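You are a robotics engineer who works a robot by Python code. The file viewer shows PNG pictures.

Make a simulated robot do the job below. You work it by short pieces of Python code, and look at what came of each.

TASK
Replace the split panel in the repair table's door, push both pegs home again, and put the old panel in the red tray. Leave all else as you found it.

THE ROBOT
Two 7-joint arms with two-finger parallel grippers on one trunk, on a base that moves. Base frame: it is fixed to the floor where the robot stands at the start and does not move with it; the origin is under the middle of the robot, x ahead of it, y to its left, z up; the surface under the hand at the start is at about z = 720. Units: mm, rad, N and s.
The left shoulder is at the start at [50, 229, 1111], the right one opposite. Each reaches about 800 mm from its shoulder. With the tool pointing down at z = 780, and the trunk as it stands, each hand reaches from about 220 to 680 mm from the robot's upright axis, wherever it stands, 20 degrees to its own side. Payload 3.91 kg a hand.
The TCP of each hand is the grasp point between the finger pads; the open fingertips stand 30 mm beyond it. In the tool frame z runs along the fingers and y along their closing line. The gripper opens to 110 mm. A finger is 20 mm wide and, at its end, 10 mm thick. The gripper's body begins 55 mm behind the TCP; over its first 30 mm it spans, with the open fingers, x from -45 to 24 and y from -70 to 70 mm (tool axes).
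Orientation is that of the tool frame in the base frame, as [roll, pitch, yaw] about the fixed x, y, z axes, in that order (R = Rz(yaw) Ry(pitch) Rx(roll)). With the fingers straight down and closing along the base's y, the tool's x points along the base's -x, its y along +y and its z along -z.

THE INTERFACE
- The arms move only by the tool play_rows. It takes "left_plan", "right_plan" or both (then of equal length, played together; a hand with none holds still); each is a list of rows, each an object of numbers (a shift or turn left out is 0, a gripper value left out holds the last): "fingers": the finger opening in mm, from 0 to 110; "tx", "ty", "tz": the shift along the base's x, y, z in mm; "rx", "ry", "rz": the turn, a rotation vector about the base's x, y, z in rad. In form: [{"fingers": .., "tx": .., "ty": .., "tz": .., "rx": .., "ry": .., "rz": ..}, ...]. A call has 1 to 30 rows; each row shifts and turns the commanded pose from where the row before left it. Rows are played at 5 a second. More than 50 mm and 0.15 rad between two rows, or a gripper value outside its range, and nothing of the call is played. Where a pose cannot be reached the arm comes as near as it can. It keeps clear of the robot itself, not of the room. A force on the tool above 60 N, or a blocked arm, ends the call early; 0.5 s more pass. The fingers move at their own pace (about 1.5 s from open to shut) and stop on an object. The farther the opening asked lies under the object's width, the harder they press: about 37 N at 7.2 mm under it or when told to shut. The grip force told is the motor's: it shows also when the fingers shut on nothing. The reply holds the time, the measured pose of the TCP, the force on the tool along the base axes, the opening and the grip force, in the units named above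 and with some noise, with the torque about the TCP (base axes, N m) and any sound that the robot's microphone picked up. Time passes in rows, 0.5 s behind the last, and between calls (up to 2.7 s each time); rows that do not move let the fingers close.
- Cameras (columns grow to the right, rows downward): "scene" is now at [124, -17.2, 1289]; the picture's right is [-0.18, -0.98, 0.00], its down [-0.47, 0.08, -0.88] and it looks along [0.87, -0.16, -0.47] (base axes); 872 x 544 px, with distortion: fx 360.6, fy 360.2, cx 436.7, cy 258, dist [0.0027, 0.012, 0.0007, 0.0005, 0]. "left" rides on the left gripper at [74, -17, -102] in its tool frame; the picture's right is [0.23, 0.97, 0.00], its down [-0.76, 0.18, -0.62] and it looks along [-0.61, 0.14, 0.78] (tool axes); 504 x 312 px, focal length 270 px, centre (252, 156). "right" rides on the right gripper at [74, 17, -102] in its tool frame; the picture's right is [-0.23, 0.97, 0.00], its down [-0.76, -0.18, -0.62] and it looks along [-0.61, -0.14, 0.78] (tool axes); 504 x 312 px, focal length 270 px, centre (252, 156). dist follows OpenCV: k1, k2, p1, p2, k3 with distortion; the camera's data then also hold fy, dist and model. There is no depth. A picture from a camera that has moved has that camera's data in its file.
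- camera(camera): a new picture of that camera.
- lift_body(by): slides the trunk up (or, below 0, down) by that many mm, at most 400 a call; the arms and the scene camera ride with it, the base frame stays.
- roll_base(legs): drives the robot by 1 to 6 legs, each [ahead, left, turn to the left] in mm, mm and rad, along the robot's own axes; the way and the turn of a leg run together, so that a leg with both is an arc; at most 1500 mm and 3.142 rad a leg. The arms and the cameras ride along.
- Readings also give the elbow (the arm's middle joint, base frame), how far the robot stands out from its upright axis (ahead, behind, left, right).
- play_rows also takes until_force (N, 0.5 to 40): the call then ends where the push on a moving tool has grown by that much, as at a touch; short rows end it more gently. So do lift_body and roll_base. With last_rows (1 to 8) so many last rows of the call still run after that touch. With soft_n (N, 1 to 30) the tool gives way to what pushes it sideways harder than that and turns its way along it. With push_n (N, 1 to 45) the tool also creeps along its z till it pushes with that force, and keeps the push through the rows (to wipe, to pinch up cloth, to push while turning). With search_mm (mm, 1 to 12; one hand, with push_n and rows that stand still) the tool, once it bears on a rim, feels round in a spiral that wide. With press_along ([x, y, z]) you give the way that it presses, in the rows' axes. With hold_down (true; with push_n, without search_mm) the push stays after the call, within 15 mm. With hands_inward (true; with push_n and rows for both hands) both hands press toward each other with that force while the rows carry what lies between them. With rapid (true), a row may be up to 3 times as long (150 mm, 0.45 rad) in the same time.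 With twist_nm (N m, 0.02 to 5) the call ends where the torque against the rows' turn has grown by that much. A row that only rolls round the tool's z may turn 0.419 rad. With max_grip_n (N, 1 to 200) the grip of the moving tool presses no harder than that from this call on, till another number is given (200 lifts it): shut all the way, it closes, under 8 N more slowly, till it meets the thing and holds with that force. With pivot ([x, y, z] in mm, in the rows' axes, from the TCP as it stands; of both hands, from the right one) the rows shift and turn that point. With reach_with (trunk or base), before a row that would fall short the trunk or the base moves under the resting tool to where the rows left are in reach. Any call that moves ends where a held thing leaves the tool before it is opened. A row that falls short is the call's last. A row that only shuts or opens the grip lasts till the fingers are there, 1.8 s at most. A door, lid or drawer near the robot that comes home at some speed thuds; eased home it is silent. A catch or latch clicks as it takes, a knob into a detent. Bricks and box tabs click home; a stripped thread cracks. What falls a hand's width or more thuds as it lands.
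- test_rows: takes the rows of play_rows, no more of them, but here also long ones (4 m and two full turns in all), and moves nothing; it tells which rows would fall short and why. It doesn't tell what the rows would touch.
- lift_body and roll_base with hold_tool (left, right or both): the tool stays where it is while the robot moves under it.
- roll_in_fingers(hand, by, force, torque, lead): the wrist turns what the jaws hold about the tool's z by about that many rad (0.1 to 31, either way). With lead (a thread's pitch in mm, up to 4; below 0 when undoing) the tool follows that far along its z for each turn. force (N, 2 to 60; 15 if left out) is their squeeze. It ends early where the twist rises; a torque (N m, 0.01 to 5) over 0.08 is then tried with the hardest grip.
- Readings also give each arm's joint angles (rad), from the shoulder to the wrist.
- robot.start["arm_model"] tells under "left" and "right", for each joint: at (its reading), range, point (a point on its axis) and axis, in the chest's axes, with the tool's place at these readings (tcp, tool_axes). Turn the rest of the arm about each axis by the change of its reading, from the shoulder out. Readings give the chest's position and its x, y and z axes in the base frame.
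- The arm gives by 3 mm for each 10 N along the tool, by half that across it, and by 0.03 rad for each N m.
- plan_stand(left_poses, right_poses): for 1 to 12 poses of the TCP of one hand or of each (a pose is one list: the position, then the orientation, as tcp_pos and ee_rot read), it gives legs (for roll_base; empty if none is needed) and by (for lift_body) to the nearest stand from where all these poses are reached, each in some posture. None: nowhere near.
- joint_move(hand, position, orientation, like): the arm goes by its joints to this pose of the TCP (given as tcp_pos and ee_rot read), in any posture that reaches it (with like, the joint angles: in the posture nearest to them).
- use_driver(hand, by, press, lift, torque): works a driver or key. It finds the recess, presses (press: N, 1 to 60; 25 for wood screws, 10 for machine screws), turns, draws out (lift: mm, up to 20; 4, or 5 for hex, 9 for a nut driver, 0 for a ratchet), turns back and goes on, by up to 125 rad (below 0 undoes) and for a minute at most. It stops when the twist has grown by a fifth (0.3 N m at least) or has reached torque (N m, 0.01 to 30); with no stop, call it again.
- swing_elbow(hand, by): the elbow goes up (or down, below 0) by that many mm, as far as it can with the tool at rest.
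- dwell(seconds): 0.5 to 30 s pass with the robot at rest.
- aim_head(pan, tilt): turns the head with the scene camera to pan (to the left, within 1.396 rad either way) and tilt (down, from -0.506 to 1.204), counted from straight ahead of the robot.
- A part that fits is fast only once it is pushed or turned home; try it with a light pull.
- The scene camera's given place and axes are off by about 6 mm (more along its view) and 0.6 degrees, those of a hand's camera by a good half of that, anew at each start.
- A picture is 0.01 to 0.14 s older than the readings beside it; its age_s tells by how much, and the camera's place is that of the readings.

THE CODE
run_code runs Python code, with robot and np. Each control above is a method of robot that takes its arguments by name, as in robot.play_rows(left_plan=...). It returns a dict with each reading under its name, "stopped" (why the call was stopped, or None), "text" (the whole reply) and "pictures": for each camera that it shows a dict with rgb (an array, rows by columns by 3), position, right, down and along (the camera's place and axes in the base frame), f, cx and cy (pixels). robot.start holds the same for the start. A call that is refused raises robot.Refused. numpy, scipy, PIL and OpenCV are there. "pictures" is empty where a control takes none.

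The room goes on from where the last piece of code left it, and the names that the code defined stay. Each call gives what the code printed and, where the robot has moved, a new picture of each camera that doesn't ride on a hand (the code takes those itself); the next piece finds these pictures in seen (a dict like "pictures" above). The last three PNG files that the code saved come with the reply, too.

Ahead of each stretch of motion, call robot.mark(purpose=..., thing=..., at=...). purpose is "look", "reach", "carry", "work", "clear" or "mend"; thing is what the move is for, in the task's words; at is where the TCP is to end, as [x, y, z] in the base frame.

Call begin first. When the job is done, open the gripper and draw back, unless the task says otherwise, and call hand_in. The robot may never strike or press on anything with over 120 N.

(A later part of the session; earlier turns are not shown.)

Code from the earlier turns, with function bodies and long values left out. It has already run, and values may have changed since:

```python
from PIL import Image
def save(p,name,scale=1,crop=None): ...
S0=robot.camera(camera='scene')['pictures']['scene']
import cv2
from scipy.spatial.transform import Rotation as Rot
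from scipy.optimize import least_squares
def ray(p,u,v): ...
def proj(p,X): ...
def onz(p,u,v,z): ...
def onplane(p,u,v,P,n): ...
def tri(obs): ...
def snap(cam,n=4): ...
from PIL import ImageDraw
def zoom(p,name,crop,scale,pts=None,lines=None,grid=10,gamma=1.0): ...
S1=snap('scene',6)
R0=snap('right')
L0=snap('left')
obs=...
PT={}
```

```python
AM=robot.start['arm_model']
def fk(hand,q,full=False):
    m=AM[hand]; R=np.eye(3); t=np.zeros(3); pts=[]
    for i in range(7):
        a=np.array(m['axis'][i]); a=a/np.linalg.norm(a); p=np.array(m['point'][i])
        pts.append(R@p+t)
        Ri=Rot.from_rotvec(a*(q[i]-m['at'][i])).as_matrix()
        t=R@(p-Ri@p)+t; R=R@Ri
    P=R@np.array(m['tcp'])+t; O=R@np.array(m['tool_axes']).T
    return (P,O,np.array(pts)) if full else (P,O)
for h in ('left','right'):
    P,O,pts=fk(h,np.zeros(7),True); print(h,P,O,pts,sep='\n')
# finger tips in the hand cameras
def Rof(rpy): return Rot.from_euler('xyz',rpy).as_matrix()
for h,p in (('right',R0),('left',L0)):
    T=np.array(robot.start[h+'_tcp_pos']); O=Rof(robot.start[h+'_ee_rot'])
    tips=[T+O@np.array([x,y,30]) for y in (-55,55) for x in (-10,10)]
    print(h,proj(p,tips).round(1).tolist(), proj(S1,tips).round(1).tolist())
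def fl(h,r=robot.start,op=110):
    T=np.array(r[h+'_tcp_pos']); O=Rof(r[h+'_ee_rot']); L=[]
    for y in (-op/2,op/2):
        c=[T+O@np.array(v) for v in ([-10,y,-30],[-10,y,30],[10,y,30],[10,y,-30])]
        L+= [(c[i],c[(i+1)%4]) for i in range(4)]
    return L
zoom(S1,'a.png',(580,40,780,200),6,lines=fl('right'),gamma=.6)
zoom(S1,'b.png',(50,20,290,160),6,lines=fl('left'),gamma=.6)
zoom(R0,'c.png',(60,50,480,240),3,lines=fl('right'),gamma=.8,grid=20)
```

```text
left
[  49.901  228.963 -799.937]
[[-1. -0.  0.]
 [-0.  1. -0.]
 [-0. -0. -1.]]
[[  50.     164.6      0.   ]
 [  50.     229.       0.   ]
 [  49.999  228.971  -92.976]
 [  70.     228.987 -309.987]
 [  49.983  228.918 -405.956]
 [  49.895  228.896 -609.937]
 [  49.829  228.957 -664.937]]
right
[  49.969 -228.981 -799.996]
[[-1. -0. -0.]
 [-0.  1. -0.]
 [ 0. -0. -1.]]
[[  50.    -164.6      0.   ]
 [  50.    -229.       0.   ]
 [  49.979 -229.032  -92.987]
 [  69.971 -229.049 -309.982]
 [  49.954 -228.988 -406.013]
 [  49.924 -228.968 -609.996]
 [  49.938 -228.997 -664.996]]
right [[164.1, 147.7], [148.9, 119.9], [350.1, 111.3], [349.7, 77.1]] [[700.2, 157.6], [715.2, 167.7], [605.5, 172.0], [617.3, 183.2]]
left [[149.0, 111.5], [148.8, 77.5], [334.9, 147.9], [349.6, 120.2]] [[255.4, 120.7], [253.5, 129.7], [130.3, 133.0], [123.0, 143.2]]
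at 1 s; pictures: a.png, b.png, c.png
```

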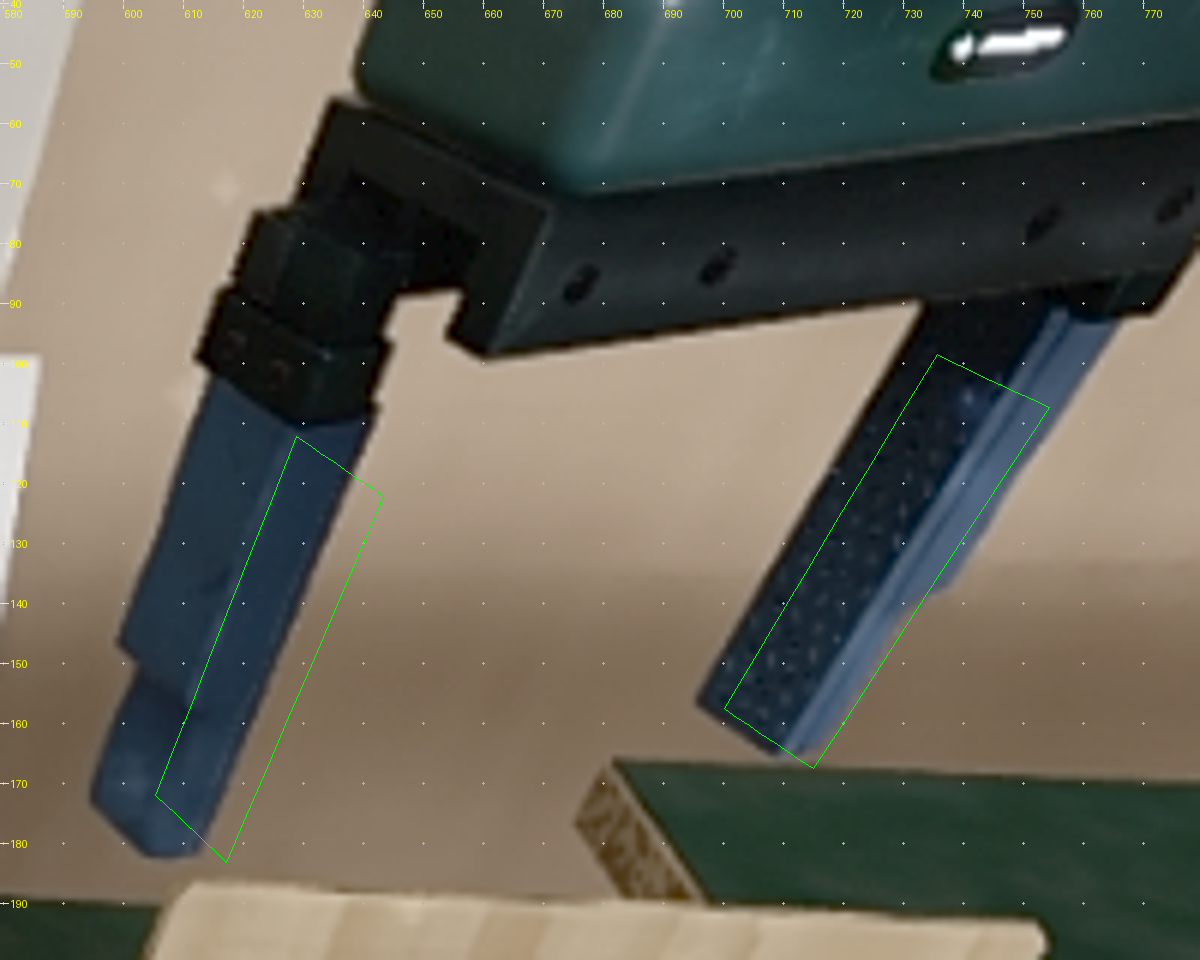

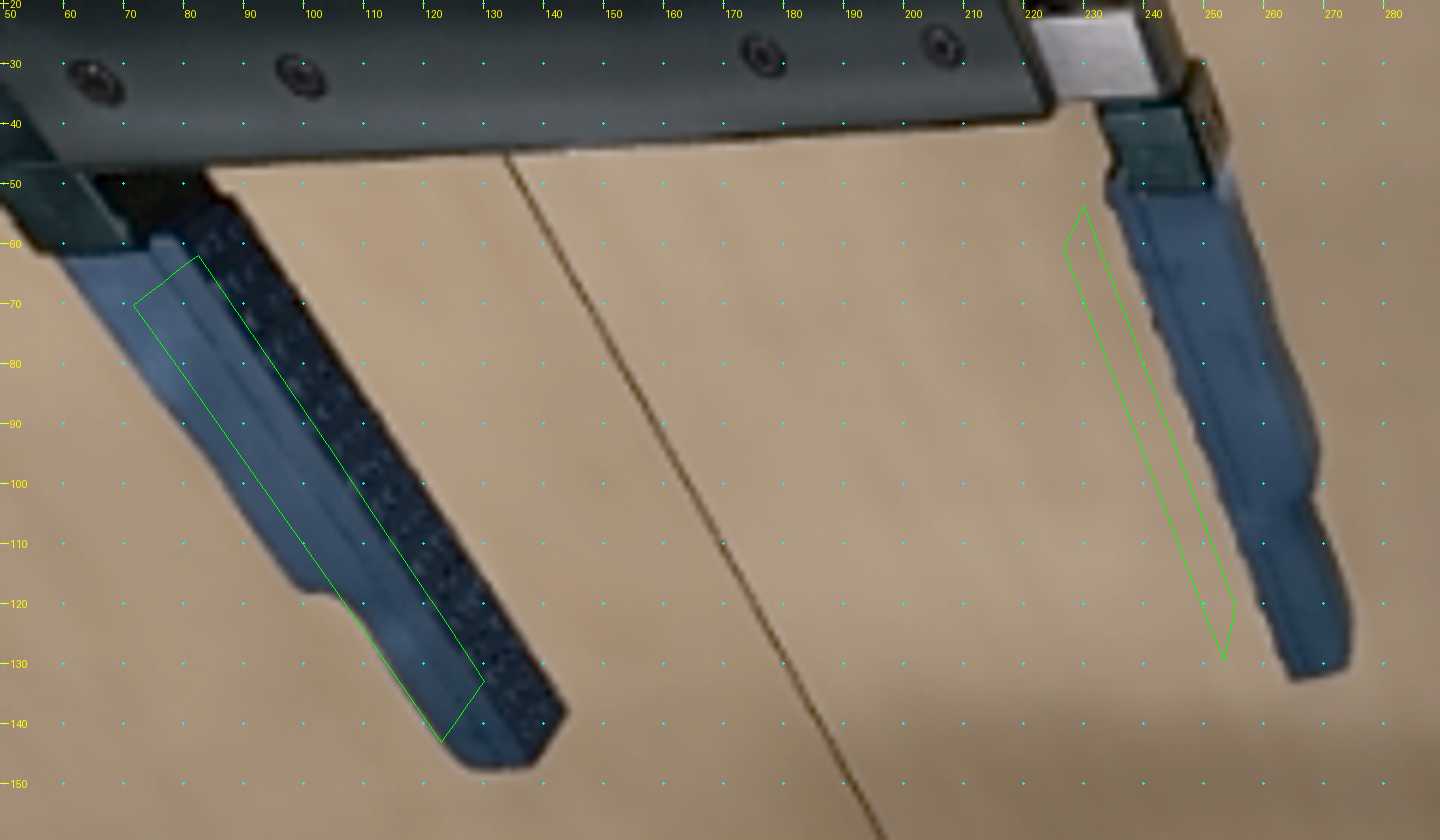

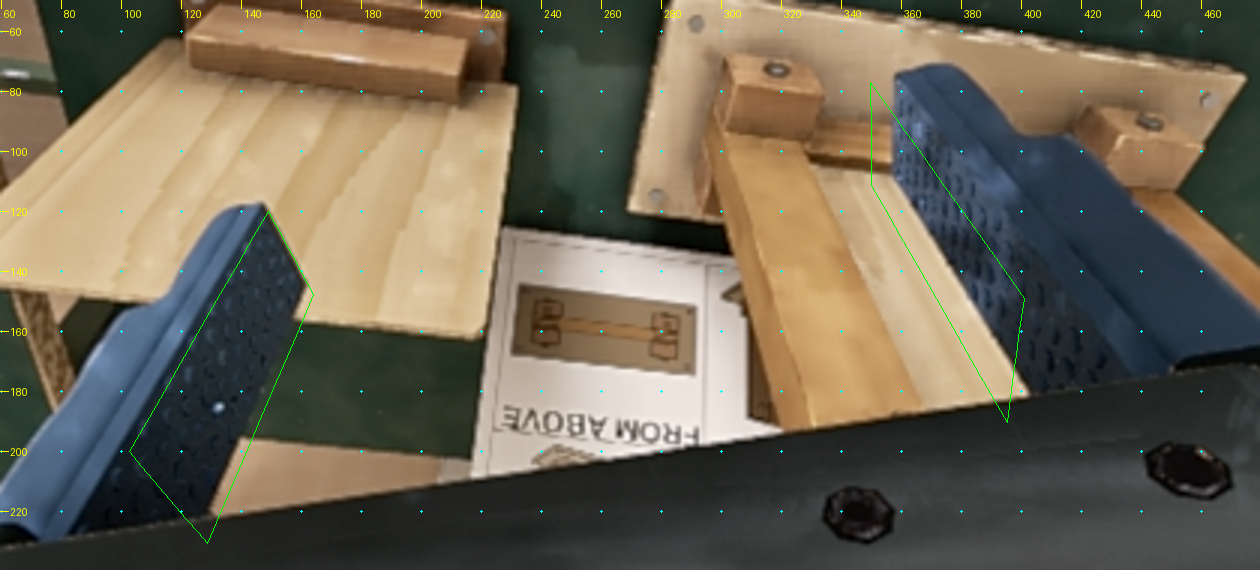

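```python
S0['cam']='scene';S1['cam']='scene';R0['cam']='right';L0['cam']='left'
CAL={c:np.zeros(6) for c in ('scene','right','left')}
def cor(p,cal=None):
    c=(cal or CAL)[p['cam']]
    B=np.array([p['right'],p['down'],p['along']]).T
    B2=B@Rot.from_rotvec(c[3:]).as_matrix()
    q=dict(p); q['position']=np.array(p['position'])+B@c[:3]; q['right'],q['down'],q['along']=B2.T
    return q
def pose(r,h): return np.array(r[h+'_tcp_pos'],float),Rof(r[h+'_ee_rot'])
st=robot.start
TOOLOBS=[]  # picture, pose, (sx,sy,opening), u,v
for p,h,lst in ((R0,'right',[(-1,-1,161.5,144.3),(1,-1,147,116.7),(-1,1,357,108),(1,1,357.7,74.5)]),
                (L0,'left',[(-1,-1,142.5,108),(1,-1,141.7,74),(-1,1,340.5,146),(1,1,355,119)]),
                (S1,'right',[(-1,-1,695.3,156.8),(1,-1,709.5,166),(1,1,612,182)]),
                (S1,'left',[(-1,1,144.2,138),(1,1,138,147.5),(1,-1,264.7,133.2)])):
    for sx,sy,u,v in lst: TOOLOBS.append((p,pose(st,h),(sx,sy,110),u,v))
PAR=dict(dx=548,dy=-141,psi=-0.375,scn=-45,scn2=65,scu=153,scz=740,bn=-30,bu=110,bz=762,pn=-60,pu=168,pz=738,iw=88,zb=788,zt=988,top=1033,ow=133,
         px=432,py=-463,ppsi=-0.375,rn=-25,ru=78,rz=733,pw=95,pzb=735,pzt=950,ch=4,lean=0,fo=0,fz=30,fw=10,tz=720)
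PRI=dict(fo=(0,1),fz=(30,.7),fw=(10,.5),tz=(720,3),lean=(0,.02))
def D(n,u,z,P=None):
    P=P or PAR; c,s=np.cos(P['psi']),np.sin(P['psi']); return np.array([P['dx']+n*c-u*s,P['dy']+n*s+u*c,z])
def N(n,u,z,P=None):
    P=P or PAR; c,s=np.cos(P['ppsi']),np.sin(P['ppsi']); return np.array([P['px']+n*c-u*s,P['py']+n*s+u*c,z])
PAR['ro']=0
MOD={'scr_FL':'D(scn,scu,scz)','scr_FR':'D(scn,-scu,scz)','scr_BR':'D(scn2,-scu,scz)','scr_BL':'D(scn2,scu,scz)','bolt_L':'D(bn,bu,bz)','bolt_R':'D(bn,-bu,bz)',
'base_FL':'D(pn,pu,pz)','base_FR':'D(pn,-pu,pz)','base_FLb':'D(pn,pu,tz)','base_FRb':'D(pn,-pu,tz)','in_TL':'D(0,iw,zt)','in_TR':'D(0,-iw,zt)','top_L':'D(0,iw,top)','top_R':'D(0,-iw,top)','in_BL':'D(0,iw,zb)','in_BR':'D(0,-iw,zb)',
'out_L':'D(0,ow,top)','out_R':'D(0,-ow,top)',
'rack_L':'N(rn,ro+ru,rz)','rack_R':'N(rn,ro-ru,rz)','np_TL':'N(lean*215,pw-ch,pzt)','np_TR':'N(lean*215,ch-pw,pzt)','np_TR2':'N(lean*215,-pw,pzt-ch)','np_BL':'N(0,pw,pzb)','np_BR':'N(0,-pw,pzb)'}
obs['scr_BL']=[(L0,158.6,87)]
obs['base_FLb']=[(S1,350,299)]; obs['base_FRb']=[(S1,530,314.5),(R0,283.5,43.3)]
obs['in_TR']=[(S1,504,164.5)]; obs['top_R']=[(S1,508.3,135.3)]; obs['out_L']=[(S1,345.5,128.2)]; obs['out_R']=[(S1,541.7,136.5)]
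WT={'np_TL':.4,'np_TR':.4,'np_TR2':.6,'np_BL':.5,'np_BR':.5,'base_FLb':.6,'base_FRb':.6}
EXTRA=[]
def BA(verbose=True):
    keys=list(PAR); cams=list(CAL)
    x0=np.r_[[PAR[k] for k in keys],np.concatenate([CAL[c] for c in cams])].astype(float)
    cm={k:compile(v,'m','eval') for k,v in MOD.items()}
    def res(x,rep=False):
        P=dict(zip(keys,x)); cal={c:x[len(keys)+6*i:len(keys)+6*i+6] for i,c in enumerate(cams)}
        env=dict(P); env['D']=lambda n,u,z:D(n,u,z,P); env['N']=lambda n,u,z:N(n,u,z,P); env['np']=np
        cache={}
        def C(p):
            if id(p) not in cache: cache[id(p)]=cor(p,cal)
            return cache[id(p)]
        out=[]
        for k,o in obs.items():
            if k not in MOD: continue
            X=eval(cm[k],env)
            es=[proj(C(p),X)-[u,v] for p,u,v in o]
            if rep: print(k,np.round(X,1),[(p['cam'][0],e.round(1).tolist()) for (p,_,_),e in zip(o,es)])
            out+= [e/0.5*WT.get(k,1) for e in es]
        for p,(T,O),(sx,sy,op),u,v in TOOLOBS:
            e=proj(C(p),T+O@np.array([sx*P['fw'],sy*(op/2+P['fo']),P['fz']]))-[u,v]
            if rep: print('f',p['cam'],e.round(1))
            out.append(e/0.8)
        for c in cams:
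            s=np.array([4,4,9,.007,.007,.007])*(1 if c=='scene' else .6)
            out.append(cal[c]/s)
        out.append([(P[k]-m)/s for k,(m,s) in PRI.items()])
        for f in EXTRA: out.append(np.atleast_1d(f(P,C,env)))
        return np.concatenate(out)
    sol=least_squares(res,x0,loss='soft_l1',f_scale=2,x_scale='jac')
    sd=np.sqrt(np.diag(np.linalg.pinv(sol.jac.T@sol.jac)))
    for i,k in enumerate(keys): PAR[k]=sol.x[i]
    for i,c in enumerate(cams): CAL[c]=sol.x[len(keys)+6*i:len(keys)+6*i+6]
    if verbose: res(sol.x,True)
    print(' '.join(f'{k}={PAR[k]:.3f}({sd[i]:.3f})' if abs(PAR[k])<1 else f'{k}={PAR[k]:.1f}({sd[i]:.1f})' for i,k in enumerate(keys)))
    for c in cams: print(c,CAL[c][:3].round(1),np.degrees(CAL[c][3:]).round(2))
BA()
```

```text
scr_FL [567.   22.6 737.7] [('s', [0.2, -0.2]), ('r', [-0.1, -0.2]), ('l', [0.3, -0.5])]
scr_FR [ 456.9 -267.9  737.7] [('s', [0.2, -0.0]), ('r', [0.0, 0.5])]
scr_BR [ 559.8 -306.9  737.7] [('s', [0.1, 0.2]), ('r', [0.1, 0.2])]
bolt_L [560.8 -23.2 761.2] [('s', [0.1, -0.1]), ('r', [-0.0, 0.3]), ('l', [0.4, -0.3])]
bolt_R [ 482.7 -229.5  761.2] [('s', [0.1, 0.1]), ('r', [0.2, 0.3])]
base_FL [558.7  42.3 735. ] [('s', [-0.4, 0.5]), ('r', [0.1, -0.2]), ('l', [-1.2, 1.1])]
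base_FR [ 437.6 -277.2  735. ] [('s', [0.1, 0.0]), ('r', [0.4, -0.5])]
rack_L [ 438.5 -384.4  732.9] [('s', [-0.1, -0.2]), ('r', [-0.1, -0.1])]
rack_R [ 381.  -533.6  732.9] [('s', [0.1, 0.2]), ('r', [0.1, 0.1])]
np_TL [ 474.  -381.   957.1] [('s', [1.3, -0.1]), ('r', [-0.9, -1.4])]
np_TR [ 405.3 -559.5  957.1] [('s', [0.3, 0.6]), ('r', [0.1, -1.8])]
np_TR2 [ 403.3 -564.7  951.6] [('s', [-0.1, -0.4]), ('r', [0.0, 1.1])]
np_BL [ 472.1 -374.3  732.4] [('s', [-1.2, -0.1]), ('r', [0.9, 0.8])]
np_BR [ 399.4 -563.2  732.4] [('s', [0.3, 0.1]), ('r', [0.1, -0.3])]
in_TL [584.2 -54.4 993.2] [('s', [-0.8, -0.9]), ('l', [1.2, -0.7])]
top_L [ 584.2  -54.4 1036.6] [('s', [0.4, 0.3]), ('l', [-0.6, 0.1])]
in_BL [584.2 -54.4 787.2] [('s', [-0.0, -0.5]), ('l', [-0.2, 0.3])]
in_BR [ 520.8 -221.7  787.2] [('s', [-0.2, 0.2]), ('r', [-0.6, -0.5])]
scr_BL [669.9 -16.4 737.7] [('l', [0.1, 0.1])]
base_FLb [558.7  42.3 718.5] [('s', [-0.2, 0.2])]
base_FRb [ 437.6 -277.2  718.5] [('s', [0.1, -0.2]), ('r', [-0.2, 0.6])]
in_TR [ 520.8 -221.7  993.2] [('s', [-0.2, -0.6])]
top_R [ 520.8 -221.7 1036.6] [('s', [-0.4, 0.1])]
out_L [ 600.2  -12.2 1036.6] [('s', [0.4, -0.1])]
out_R [ 504.8 -263.9 1036.6] [('s', [0.3, 0.4])]
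f right [-0.   0.3]
f right [-0.2  0.6]
f right [-0.1 -0.3]
f right [-0.  -0.5]
f left [-0.   0.2]
f left [-0.1  0. ]
f left [-0.2  0.2]
f left [ 0.2 -0.1]
f scene [-0.1  0.2]
f scene [-0.7  0.1]
f scene [0.6 0.1]
f scene [-0.1  0.2]
f scene [0.1 0.1]
f scene [-0.3  0. ]
dx=552.5(1.1) dy=-138.0(0.5) psi=-0.362(0.002) scn=-43.4(1.1) scn2=66.7(1.4) scu=155.3(0.6) scz=737.7(2.2) bn=-32.9(1.1) bu=110.3(0.5) bz=761.2(2.0) pn=-58.2(1.1) pu=170.9(0.6) pz=735.0(2.2) iw=89.5(0.3) zb=787.2(2.0) zt=993.2(1.3) top=1036.6(1.1) ow=134.6(0.6) px=435.7(2.1) py=-468.7(2.4) ppsi=-0.367(0.005) rn=-27.8(2.4) ru=79.9(0.7) rz=732.9(3.1) pw=101.2(1.2) pzb=732.4(4.1) pzt=957.1(2.6) ch=5.6(1.1) lean=0.019(0.008) fo=1.0(0.3) fz=29.8(0.7) fw=9.5(0.2) tz=718.5(2.2) ro=-0.234(1.513)
scene [ -3.2   2.3 -13.5] [ 0.01 -0.08  0.44]
right [-2.1  0.7  3.8] [-0.21  0.39 -0.4 ]
left [-0.4 -0.1  6.1] [-0.2   0.09  0.24]
at 1 s; pictures: none, as the robot has not moved
```

```python
def axes():
    global nn,uu,ZZ
    nn=np.array([np.cos(PAR['psi']),np.sin(PAR['psi']),0]); uu=np.array([-nn[1],nn[0],0]); ZZ=np.array([0,0,1.])
axes()
def toD(X): 
    d=np.array(X)-D(0,0,0); return np.array([d@nn,d@uu,d[2]])
s1=cor(S1); l0=cor(L0); r0=cor(R0)
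def circ(c,a,b,r,k=12):
    P=[c+r*(a*np.cos(t)+b*np.sin(t)) for t in np.linspace(0,2*np.pi,k+1)]; return list(zip(P[:-1],P[1:]))
for u,v in ((363,144.5),(523,152)): print(toD(onplane(s1,u,v,D(0,0,0),nn)))
for u,v in ((360.8,149.5),(523.2,157.5)): print(toD(onz(s1,u,v,1014.5)))
print('block')
for u,v,z in [(609.5,376.2,744),(640.3,379.4,744),(584,394,719),(663.5,402.8,719),(587.5,387.2,744),(671,396,744),(582.5,361,744),(661,368.7,744)]: X=onz(s1,u,v,z); print(X,toD(X))
print('tray')
for u,v,z in [(180.5,341.5,719),(258.5,245,719),(35,314.5,719),(171,328.5,754),(253,233,754),(133.5,215.5,754),(18.5,302,754)]: X=onz(s1,u,v,z); print(X,toD(X))
print('card',toD(onz(s1,563,251,719)), toD(onz(l0,158,107.5,719)), toD(onz(r0,227,125,719)))
cu=toD(onz(s1,563,251,719))[1]; print(toD(onplane(s1,586,99,D(0,cu,0),uu)))
print('edge',toD(onz(s1,0,392,719)),toD(onz(s1,320,424,719)),toD(onz(s1,735,473,719)),'back',toD(onz(s1,186,167,719)),'right',toD(onz(s1,767,384,719)))
Ls=[]
for u in (112,-112):
    for n in (0,-16): Ls+=circ(D(n,u,1014.5),uu,ZZ,7)
zoom(s1,'a.png',(340,115,390,165),16,lines=Ls,gamma=.6); zoom(s1,'b.png',(500,120,550,170),16,lines=Ls,gamma=.6)
zoom(l0,'c.png',(255,45,455,220),6,gamma=.8)
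```

```text
[  -0.    113.84 1012.87]
[   0.    -113.34  1013.202]
[ -17.153  112.365 1014.5  ]
[ -17.084 -112.419 1014.5  ]
block
[ 285.253 -333.229  744.   ] [-180.76 -277.24  744.  ]
[ 269.121 -375.266  744.   ] [-180.946 -322.266  744.   ]
[ 278.092 -293.493  719.   ] [-201.539 -242.621  719.   ]
[ 236.144 -402.426  719.   ] [-202.157 -359.35   719.   ]
[ 278.072 -291.415  744.   ] [-202.294 -240.686  744.   ]
[ 235.914 -402.173  744.   ] [-202.461 -359.196  744.   ]
[ 318.387 -306.783  744.   ] [-159.149 -240.768  744.   ]
[ 276.367 -417.174  744.   ] [-159.318 -358.886  744.   ]
tray
[540.805 335.486 719.   ] [-178.794  438.639  719.   ]
[763.573 225.01  719.   ] [ 68.668 414.285 719.   ]
[672.758 601.719 719.   ] [-149.762  734.356  719.   ]
[544.29  334.289 754.   ] [-175.112  438.754  754.   ]
[764.117 224.302 754.   ] [ 69.427 413.815 754.   ]
[896.431 489.704 754.   ] [ 99.091 708.884 754.   ]
[675.198 602.509 754.   ] [-147.761  735.96   754.   ]
card [ 117.501 -253.387  719.   ] [121.768 170.329 719.   ] [ 115.339 -251.629  719.   ]
[ 268.997 -253.387  982.964]
edge [-286.738  656.067  719.   ] [-288.571  150.53   719.   ] [-287.959 -420.495  719.   ] back [356.289 764.221 719.   ] right [-152.664 -527.069  719.   ]
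at 1 s; pictures: a.png, b.png, c.png
```

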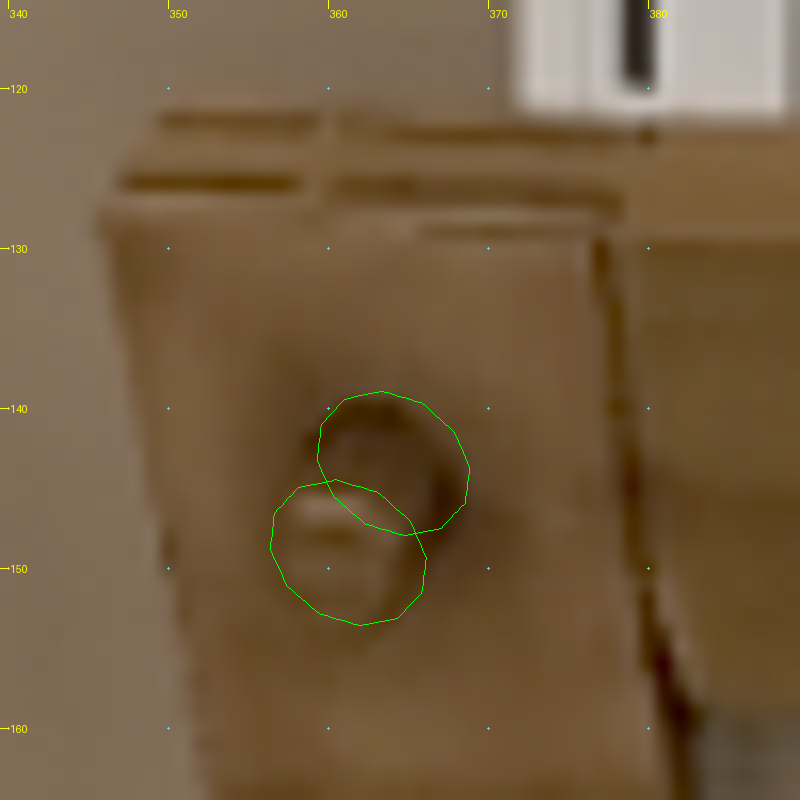

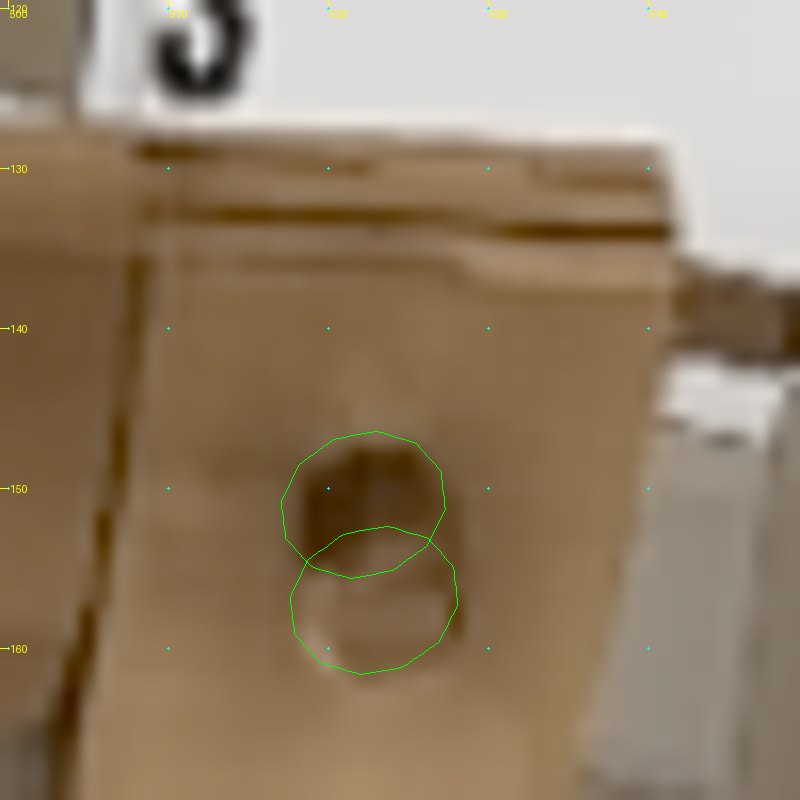

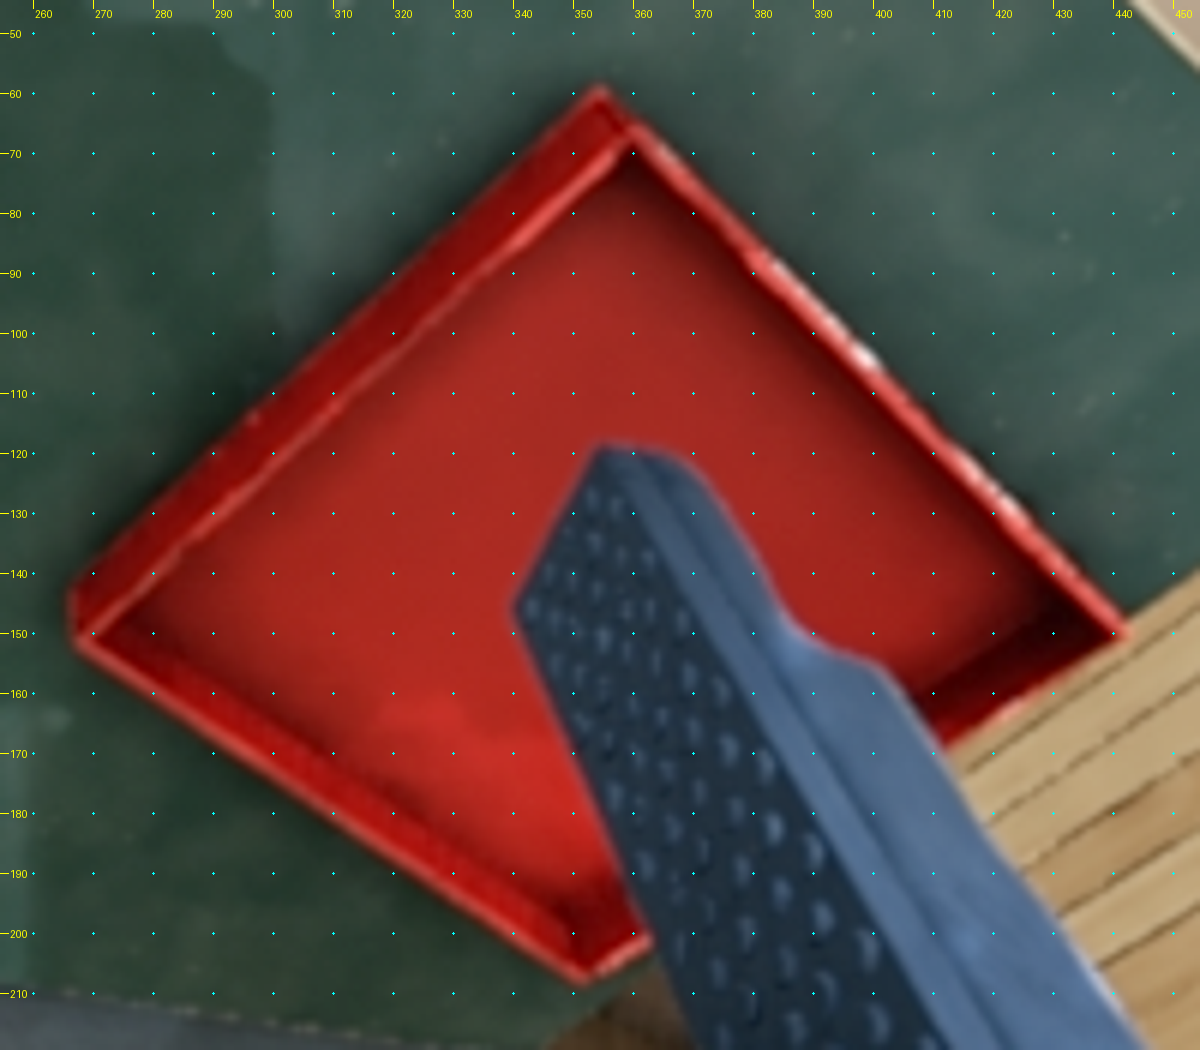

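```python
def frame(z,x):
    z=np.array(z,float); z/=np.linalg.norm(z); x=np.array(x,float); x=x-z*(x@z); x/=np.linalg.norm(x); return np.array([x,np.cross(z,x),z]).T
def rv(a): return Rot.from_rotvec(a).as_matrix()
def logR(R): return Rot.from_matrix(R).as_rotvec()
def rpy(R): return Rot.from_matrix(R).as_euler('xyz').tolist()
def row(dp=(0,0,0),dr=(0,0,0),f=None):
    d=dict(zip(('tx','ty','tz','rx','ry','rz'),[float(v) for v in list(dp)+list(dr)]))
    if f is not None: d['fingers']=float(f)
    return d
def rod(a,t):
    K=np.array([[0,-a[2],a[1]],[a[2],0,-a[0]],[-a[1],a[0],0]]); return np.eye(3)+np.sin(t)*K+(1-np.cos(t))*K@K
_AM={h:dict(ax=[np.array(a)/np.linalg.norm(a) for a in AM[h]['axis']],pt=np.array(AM[h]['point']),at=np.array(AM[h]['at']),tcp=np.array(AM[h]['tcp']),O=np.array(AM[h]['tool_axes']).T,rg=np.array(AM[h]['range'])) for h in ('left','right')}
def fkJ(h,q):
    m=_AM[h]; R=np.eye(3); t=np.zeros(3); ps=[]; As=[]
    for i in range(7):
        p=m['pt'][i]; ps.append(R@p+t); As.append(R@m['ax'][i]); Ri=rod(m['ax'][i],q[i]-m['at'][i]); t=R@(p-Ri@p)+t; R=R@Ri
    P=R@m['tcp']+t; ps=np.array(ps); As=np.array(As)
    return P,R@m['O'],np.r_[np.cross(As,P-ps).T/300,As.T],ps
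def ik(h,P,O,chest=(0,0,1110),hd=0,q0=None,tries=10):
    Rb=rv([0,0,hd]); Pc=Rb.T@(np.array(P)-chest); Oc=Rb.T@O; rg=_AM[h]['rg']; mid=rg.mean(1); hw=(rg[:,1]-rg[:,0])/2
    rng=np.random.default_rng(0); sols=[]
    for k in range(1 if q0 is not None else tries):
        q=np.array(q0,float) if q0 is not None else mid+hw*rng.uniform(-.7,.7,7)
        for it in range(90):
            p,o,J,ps=fkJ(h,q); e=np.r_[(Pc-p)/300,logR(Oc@o.T)]
            Ji=J.T@np.linalg.inv(J@J.T+1e-3*np.eye(6)); g=-((q-mid)/hw)**7*.25*(it<75)
            dq=Ji@e+(np.eye(7)-Ji@J)@g; dq*=min(1,.5/max(1e-9,abs(dq).max())); q=np.clip(q+dq,rg[:,0],rg[:,1])
        if np.linalg.norm(e)<3e-3: sols.append((round(float(np.minimum(q-rg[:,0],rg[:,1]-q).min()),2),q.round(2),(Rb@ps[3]+chest).round()))
    sols.sort(key=lambda s:-s[0]); return sols[0] if sols else None
qR=st['right_joint angles']; qL=st['left_joint angles']
for nm,x in (('camdown',-ZZ),('camup',ZZ),('camleft',uu),('camright',-uu)):
    O=frame(nn,x); Ob=rv(uu*np.pi/2)@O
    print(nm)
    for k,P,OO in (('pegR',D(-32,-112,1014),O),('pegRout',D(-85,-112,1014),O),('pegL',D(-32,112,1014),O),('pegLout',D(-85,112,1014),O),('blk',D(-181,-300,776),Ob),('blkup',D(-181,-300,830),Ob)):
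        print('  ',k,ik('right',P,OO,tries=6))
```

```text
camdown
   pegR (0.19, array([ 0.3 ,  0.46, -0.55,  2.32,  2.44,  1.36, -2.24]), array([ 149., -358.,  845.]))
   pegRout (0.05, array([ 0.2 ,  0.41, -0.62,  2.46,  2.3 ,  1.43, -2.29]), array([ 122., -342.,  830.]))
   pegL (0.33, array([ 0.69, -0.07, -0.91,  1.65, -0.96, -1.48,  1.05]), array([ 255., -191.,  880.]))
   pegLout (0.27, array([ 0.58, -0.13, -0.95,  1.76, -1.08, -1.54,  0.98]), array([ 227., -171.,  861.]))
   blk (0.25, array([-0.15,  1.48, -0.37,  2.26, -1.99,  1.24, -2.01]), array([  63., -537., 1072.]))
   blkup (0.17, array([-0.57,  1.39,  0.28,  2.34, -1.89,  1.46, -2.06]), array([  40., -535., 1058.]))
camup
   pegR (0.19, array([ 0.17,  0.21, -0.37,  2.32,  2.39,  1.17,  0.68]), array([ 119., -288.,  813.]))
   pegRout (0.05, array([ 0.06,  0.19, -0.47,  2.46,  2.26,  1.23,  0.67]), array([  85., -278.,  805.]))
   pegL (0.36, array([ 0.73, -0.04, -0.96,  1.65, -0.91, -1.53, -2.06]), array([ 265., -200.,  888.]))
   pegLout (0.29, array([ 0.62, -0.11, -0.98,  1.76, -1.04, -1.58, -2.14]), array([ 236., -178.,  866.]))
   blk (0.25, array([ 0.96,  1.54, -1.53,  2.26, -1.97,  1.16,  1.17]), array([  76., -538., 1093.]))
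   blkup (0.17, array([ 1.13,  1.61, -1.51,  2.34, -1.83,  1.29,  1.13]), array([  57., -540., 1108.]))
camleft
   pegR (0.19, array([ 0.18,  0.25, -0.39,  2.32,  2.39,  1.19, -0.86]), array([ 122., -297.,  816.]))
   pegRout (0.05, array([ 0.07,  0.21, -0.48,  2.46,  2.26,  1.24, -0.89]), array([  88., -284.,  807.]))
   pegL (0.27, array([ 0.62, -0.13, -0.82,  1.65,  2.11,  1.4 , -0.57]), array([ 237., -173.,  869.]))
   pegLout (0.23, array([ 0.54, -0.17, -0.91,  1.76,  2.02,  1.49, -0.62]), array([ 215., -162.,  856.]))
   blk (0.25, array([-0.2 ,  1.47, -0.32,  2.26, -2.  ,  1.25, -0.44]), array([  61., -537., 1069.]))
   blkup (0.17, array([-0.56,  1.39,  0.27,  2.34, -1.89,  1.47, -0.5 ]), array([  39., -535., 1056.]))
camright
   pegR (0.19, array([ 0.16,  0.19, -0.36,  2.32, -0.75, -1.15, -0.91]), array([ 116., -280.,  811.]))
   pegRout (0.05, array([ 0.04,  0.17, -0.46,  2.46, -0.88, -1.21, -0.92]), array([  81., -271.,  804.]))
   pegL (0.33, array([ 0.69, -0.07, -0.91,  1.65, -0.95, -1.49, -0.52]), array([ 256., -192.,  881.]))
   pegLout (0.27, array([ 0.58, -0.13, -0.95,  1.76, -1.08, -1.54, -0.59]), array([ 227., -171.,  861.]))
   blk (0.25, array([-0.78,  2.2 , -0.11,  2.26,  1.26, -0.55, -0.11]), array([ 190., -481., 1224.]))
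   blkup (0.17, array([-0.47,  1.31,  0.22,  2.34, -1.92,  1.55,  2.62]), array([  33., -529., 1032.]))
at 1 s; pictures: none, as the robot has not moved
```

```python
def tilt_frame(alpha,camside):
    # tool down, leaning so that it points toward +u by alpha; camera on the side camside*u
    return frame(-ZZ*np.cos(alpha)+uu*np.sin(alpha),camside*uu)
Opeg=frame(nn,-uu); Odown=frame(-ZZ,-uu)
TRC=(D(-177,439,0)+D(69,414,0)+D(99,709,0)+D(-149,735,0))/4
tl=D(-149,735,0)-D(-177,439,0)+D(99,709,0)-D(69,414,0); tl/=np.linalg.norm(tl); ts=np.cross(tl,ZZ)
print(TRC,tl,ts,toD([0,0,0]))
for dn,du,hd in ((40,50,-.36),(30,70,-.33)):
    c=nn*dn+uu*du+[0,0,1275]; print('stand',c,hd)
    q=[.2,.4,-.5,1.7,-1,-.8,-.7]
    for k,P,OO in (('pegR',D(-32,-112,1014),Opeg),('pegRout',D(-85,-112,1014),Opeg),('pegL',D(-32,112,1014),Opeg),('pegLout',D(-85,112,1014),Opeg)):
        print('  ',k,ik('right',P,OO,c,hd,q))
    q=[.2,.8,-.5,1.7,1,-1.3,-.7]
    for k,P,OO in (('blk',D(-181,-300,776),Odown),('rail',D(11,0,1040),Odown),('railup',D(11,0,1100),Odown),('railtab',D(-170,-40,768),Odown),('np',D(8,-350,960),tilt_frame(.3,-1)),('np up',D(11,0,1275),tilt_frame(.3,-1)),('np up0',D(11,0,1275),tilt_frame(0,-1)),('np in',D(11,0,1005),tilt_frame(.3,-1))):
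        print('  ',k,ik('right',P,OO,c,hd,q))
    for al in (.25,.5):
      for cs in (1,-1):
        O=tilt_frame(-al,cs)
        Rt=np.array([ZZ,-ts,-tl]).T@np.array([nn,uu,ZZ]); Rt=rv(-ts*.4)@Rt
        print('  L',al,cs,(Rt@O)[:,2])
        for k,P,OO,dz in (('op',D(11,20,1005),O,0),('op up',D(11,20,1280),O,0),('tray',TRC-tl*90+[0,0,810],Rt@O,0),('tray low',TRC-tl*90+[0,0,810],Rt@O,-130)):
            print('     ',k,ik('left',P,OO,c+[0,0,dz],hd,tries=6))
```

```text
[719.12  412.927   0.   ] [0.444 0.896 0.   ] [ 0.896 -0.444  0.   ] [-565.597  -66.737    0.   ]
stand [  55.124   32.578 1275.   ] -0.36
   pegR (0.61, array([ 0.06,  0.26, -0.7 ,  1.9 , -1.12, -0.78, -0.28]), array([  29., -275.,  974.]))
   pegRout (0.48, array([-0.08,  0.29, -0.73,  2.03, -1.22, -0.82, -0.27]), array([ -16., -268.,  974.]))
   pegL (0.24, array([ 0.57, -0.16, -1.33,  1.3 , -1.05, -1.31, -0.03]), array([ 202., -193., 1022.]))
   pegLout (0.25, array([ 0.41, -0.15, -1.31,  1.44, -1.19, -1.34, -0.12]), array([ 161., -181.,  998.]))
   blk (0.76, array([ 0.28,  0.87, -0.91,  1.71,  0.78, -1.25, -0.86]), array([   8., -436., 1074.]))
   rail (0.46, array([ 1.51,  0.06, -1.63,  1.06,  1.55, -1.49, -0.56]), array([ 312., -306., 1256.]))
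   railup (0.46, array([ 1.66,  0.06, -1.67,  1.07,  1.69, -1.53, -0.56]), array([ 312., -307., 1300.]))
   railtab (0.62, array([ 0.61,  0.25, -1.35,  1.44,  0.66, -1.39, -0.41]), array([ 167., -317., 1027.]))
   np (0.6, array([ 1.04,  0.86, -1.11,  1.2 ,  1.53, -1.41, -1.33]), array([ 121., -476., 1173.]))
   np up (0.41, array([ 1.89,  0.15, -1.5 ,  1.02,  1.97, -1.59, -0.64]), array([ 286., -328., 1374.]))
   np up0 (0.25, array([ 2.01, -0.05, -1.72,  0.81,  2.  , -1.75, -0.71]), array([ 296., -267., 1402.]))
   np in (0.6, array([ 1.26,  0.2 , -1.34,  1.18,  1.4 , -1.36, -0.65]), array([ 281., -343., 1184.]))
  L 0.25 1 [ 0.618  0.69  -0.377]
      op (0.54, array([ 1.53,  0.32, -1.79,  1.27, -1.38,  1.14,  2.46]), array([ 491.,  198., 1258.]))
      op up (0.51, array([ 2.1 ,  0.24, -1.87,  1.09, -0.87,  1.49,  2.37]), array([ 452.,  187., 1424.]))
      tray (0.45, array([ 0.25,  0.05,  0.32,  1.06, -1.32, -0.85,  0.12]), array([278., 216., 980.]))
      tray low (0.54, array([ 0.17,  0.14,  0.19,  1.56, -0.93, -1.14, -0.31]), array([267., 249., 847.]))
  L 0.25 -1 [ 0.618  0.69  -0.377]
      op (0.68, array([ 1.34,  0.33, -1.48,  1.27, -1.63,  1.32, -0.67]), array([ 485.,  203., 1208.]))
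      op up None
      tray (0.52, array([0.23, 0.12, 0.19, 1.06, 1.93, 0.92, 0.15]), array([280., 236., 980.]))
      tray low (0.44, array([ 0.2 ,  0.04,  0.3 ,  1.56,  2.13,  1.05, -0.38]), array([264., 218., 845.]))
  L 0.5 1 [ 0.788  0.511 -0.342]
      op (0.71, array([ 1.49,  0.43, -1.78,  1.31, -1.2 ,  0.95,  2.29]), array([ 492.,  231., 1248.]))
      op up (0.67, array([ 2.05,  0.38, -1.82,  1.2 , -0.78,  1.32,  2.33]), array([ 464.,  226., 1406.]))
      tray (0.41, array([ 0.18,  0.61, -0.57,  1.18,  2.42,  1.05, -2.6 ]), array([ 302.,  366., 1023.]))
      tray low (0.59, array([ 0.04,  0.19,  0.23,  1.67, -0.76, -0.89, -0.37]), array([233., 276., 842.]))
  L 0.5 -1 [ 0.788  0.511 -0.342]
      op (0.74, array([ 1.15,  0.41, -1.22,  1.31, -1.64,  1.27, -0.79]), array([ 472.,  233., 1162.]))
      op up (0.54, array([ 1.86,  0.39, -1.49,  1.2 , -1.05,  1.46, -0.7 ]), array([ 481.,  223., 1362.]))
      tray (0.65, array([0.08, 0.24, 0.07, 1.18, 2.03, 0.73, 0.24]), array([251., 285., 977.]))
      tray low (0.49, array([ 0.04,  0.17,  0.25,  1.67,  2.37,  0.87, -0.39]), array([233., 270., 841.]))
stand [  52.861   54.824 1275.   ] -0.33
   pegR (0.59, array([ 0.03,  0.3 , -0.62,  1.92, -1.09, -0.74, -0.28]), array([  24., -263.,  976.]))
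   pegRout (0.46, array([-0.11,  0.34, -0.65,  2.06, -1.18, -0.78, -0.26]), array([ -21., -258.,  979.]))
   pegL (0.31, array([ 0.53, -0.09, -1.25,  1.38, -1.08, -1.27, -0.07]), array([ 193., -186., 1013.]))
   pegLout (0.32, array([ 0.37, -0.09, -1.24,  1.51, -1.21, -1.3 , -0.14]), array([ 152., -173.,  991.]))
   blk (0.79, array([ 0.24,  0.91, -0.84,  1.69,  0.82, -1.22, -0.92]), array([   7., -420., 1082.]))
   rail (0.52, array([ 1.51,  0.15, -1.63,  1.11,  1.55, -1.48, -0.58]), array([ 310., -303., 1256.]))
   railup (0.48, array([ 1.66,  0.15, -1.68,  1.12,  1.69, -1.53, -0.58]), array([ 309., -303., 1301.]))
   railtab (0.62, array([ 0.59,  0.33, -1.3 ,  1.47,  0.67, -1.38, -0.43]), array([ 162., -311., 1029.]))
   np (0.59, array([ 1.03,  0.89, -1.08,  1.13,  1.55, -1.42, -1.4 ]), array([ 125., -455., 1176.]))
   np up (0.41, array([ 1.9 ,  0.23, -1.52,  1.05,  1.98, -1.6 , -0.66]), array([ 283., -321., 1374.]))
   np up0 (0.26, array([ 2.01,  0.05, -1.74,  0.86,  2.  , -1.75, -0.72]), array([ 295., -264., 1405.]))
   np in (0.64, array([ 1.25,  0.28, -1.32,  1.21,  1.41, -1.37, -0.67]), array([ 277., -336., 1183.]))
  L 0.25 1 [ 0.618  0.69  -0.377]
      op (0.58, array([ 1.51,  0.19, -1.77,  1.12, -1.37,  1.17,  2.42]), array([ 478.,  194., 1252.]))
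      op up (0.48, array([ 2.06,  0.11, -1.84,  0.93, -0.88,  1.53,  2.33]), array([ 441.,  179., 1416.]))
      tray (0.45, array([ 0.29,  0.05,  0.19,  1.  , -1.3 , -0.92,  0.17]), array([282., 239., 984.]))
      tray low (0.54, array([ 0.22,  0.13,  0.09,  1.51, -0.96, -1.19, -0.27]), array([270., 268., 850.]))
  L 0.25 -1 [ 0.618  0.69  -0.377]
      op (0.6, array([ 1.35,  0.2 , -1.48,  1.12, -1.62,  1.32, -0.71]), array([ 473.,  198., 1210.]))
      op up None
      tray (0.5, array([0.28, 0.09, 0.11, 1.  , 1.91, 0.96, 0.19]), array([284., 251., 984.]))
      tray low (0.43, array([ 0.24,  0.03,  0.21,  1.51,  2.1 ,  1.1 , -0.33]), array([265., 237., 848.]))
  L 0.5 1 [ 0.788  0.511 -0.342]
      op (0.71, array([ 1.48,  0.3 , -1.77,  1.18, -1.18,  0.97,  2.26]), array([ 482.,  228., 1244.]))
      op up (0.65, array([ 2.02,  0.25, -1.8 ,  1.06, -0.77,  1.35,  2.3 ]), array([ 455.,  221., 1403.]))
      tray (0.38, array([ 0.25,  0.55, -0.61,  1.14,  2.4 ,  1.07, -2.62]), array([ 302.,  372., 1017.]))
      tray low (0.59, array([ 0.08,  0.19,  0.12,  1.64, -0.81, -0.94, -0.31]), array([237., 298., 844.]))
  L 0.5 -1 [ 0.788  0.511 -0.342]
      op (0.69, array([ 1.19,  0.29, -1.25,  1.18, -1.63,  1.26, -0.83]), array([ 465.,  229., 1167.]))
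      op up (0.55, array([ 1.87,  0.26, -1.51,  1.06, -1.03,  1.46, -0.75]), array([ 469.,  219., 1367.]))
      tray (0.61, array([0.14, 0.2 , 0.02, 1.14, 1.99, 0.76, 0.25]), array([253., 295., 977.]))
      tray low (0.52, array([ 0.1 ,  0.12,  0.19,  1.63,  2.31,  0.89, -0.37]), array([234., 277., 841.]))
at 1 s; pictures: none, as the robot has not moved
```

```python
def rect(p,P0,a,b,w,h,res):
    # picture of the plane P0 + a*x + b*y
    xs,ys=np.meshgrid(np.arange(0,w,1/res),np.arange(0,h,1/res))
    X=P0+xs.reshape(-1,1)*a+ys.reshape(-1,1)*b
    uv=proj(p,X).astype(np.float32)
    return cv2.remap(p['rgb'],uv[:,0].reshape(xs.shape),uv[:,1].reshape(xs.shape),cv2.INTER_CUBIC)
Image.fromarray(rect(s1,D(-288.5,250,730),-uu,-ZZ,130,45,4)).save('a.png')
Image.fromarray(rect(s1,D(0,160,1050),-uu,-ZZ,320,330,3)).save('b.png')
```

```text
at 1 s; pictures: a.png, b.png
```

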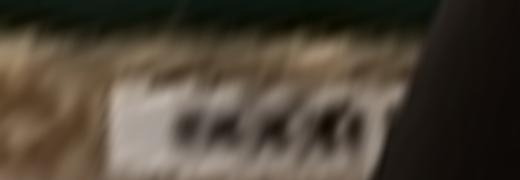

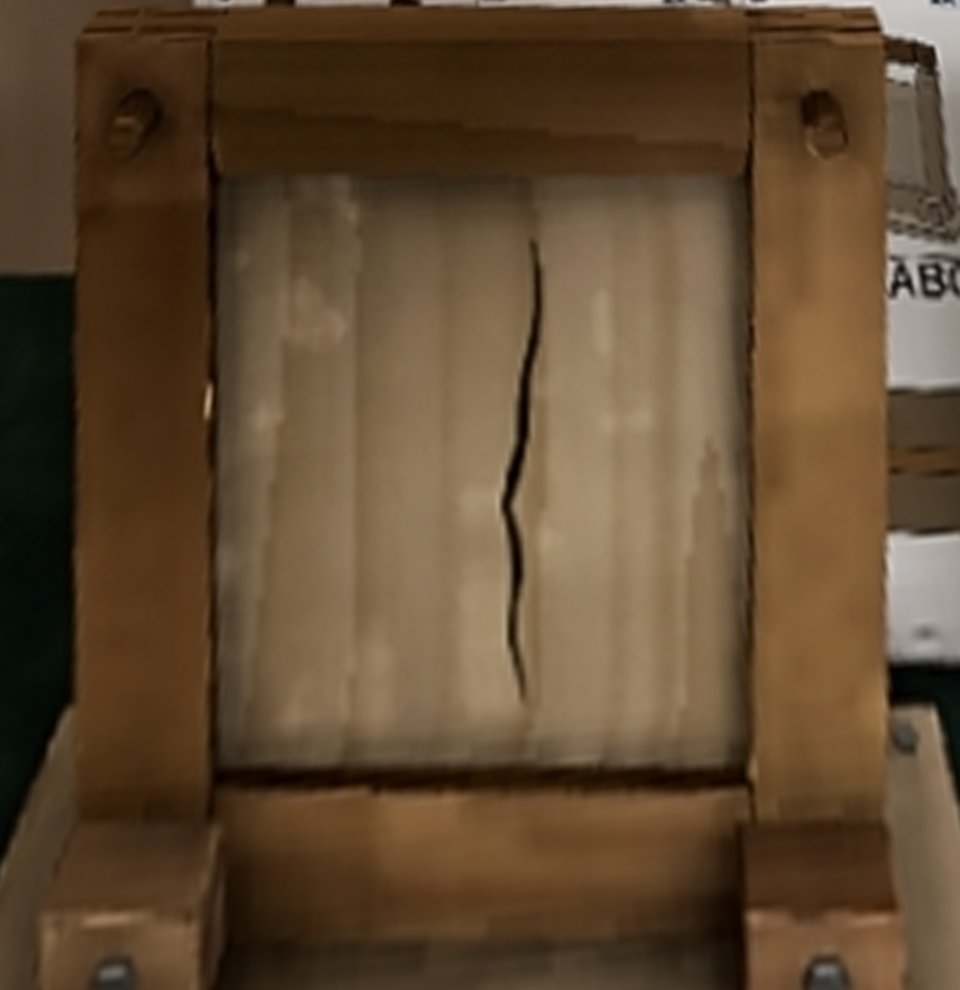

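```python
def show(r,hs=('right',)):
    global LAST
    LAST=r
    print('t',r['time'],'stopped',r['stopped'])
    for h in hs:
        T,O=pose(r,h); F=np.array(r[h+'_force']); M=np.array(r[h+'_ft_torque']); B=np.array([nn,uu,ZZ])
        print(' ',h,'D',toD(T).round(1),'F',(B@F).round(1),'M',(B@M).round(2),'op',r[h+'_opening'],'g',r[h+'_grip_force'],'q',r[h+'_joint angles'],'elb',r[h+'_elbow'])
    known=('time','left_','right_','trunk','robot x','stands','chest','head')
    for l in r['text'].split('\n'):
        if not l.startswith(known) or 'mean' in l: print('  >',l)
robot.mark(purpose='reach',thing='the pegs of the door',at=[290,-364,1254])
r=robot.lift_body(by=160); show(r)
r=robot.roll_base(legs=[[46,62,-0.34]]); print(r['text']); LAST=r
def snap(cam,n=4):
    ps=[robot.camera(camera=cam)['pictures'][cam] for i in range(n)]
    p=dict(ps[-1]); p['rgb']=np.mean([q['rgb'].astype(float) for q in ps],0).round().astype(np.uint8); p['cam']=cam
    return p
S2=snap('scene'); R2=snap('right'); L2=snap('left'); r2=r
save(R2,'r.png',2); save(L2,'l.png',2)
```

```text
t 3.8 stopped None
  right D [-114.5 -232.3 1252.9] F [ 0.  -0.9  1.1] M [ 0.   -0.01  0.01] op 110.0 g 0.0 q [-0.272, 2.145, 0.572, 1.983, -0.972, 1.557, -2.491] elb [113.2, -481.1, 1435.1]
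time: 5.5
left_tcp_pos: [552.5, 2.0, 1289.5]
left_ee_rot: [3.141, 0.0, 2.793]
left_force: [-0.8, 0.3, -0.6]
left_ft_torque: [0.0, -0.03, 0.01]
left_opening: 110.0
left_grip_force: 0.0
left_joint angles: [1.89, 0.452, -1.368, 1.388, -1.333, 1.95, -2.131]
left_elbow: [473.8, 267.5, 1362.7]
right_tcp_pos: [287.8, -367.7, 1255.2]
right_ee_rot: [3.141, 0.0, 2.794]
right_force: [0.2, 0.2, 0.1]
right_ft_torque: [-0.01, -0.01, 0.03]
right_opening: 110.0
right_grip_force: 0.0
right_joint angles: [-0.272, 2.145, 0.574, 1.981, -0.97, 1.557, -2.491]
right_elbow: [-6.9, -440.4, 1437.1]
trunk travel left (down, up): [-490.0, 13.0]
robot x, y, heading: [52.9, 54.3, -0.345]
stands out: [532.0, 295.0, 415.0, 558.0]
chest position: [54.0, 51.9, 1269.8]
chest axes: [[0.9402, -0.3406, -0.0002], [0.3406, 0.9402, 0.0], [0.0002, -0.0001, 1.0]]
head pan, tilt: [-0.25, 0.798]
at 6 s; pictures: scene, r.png, l.png
```

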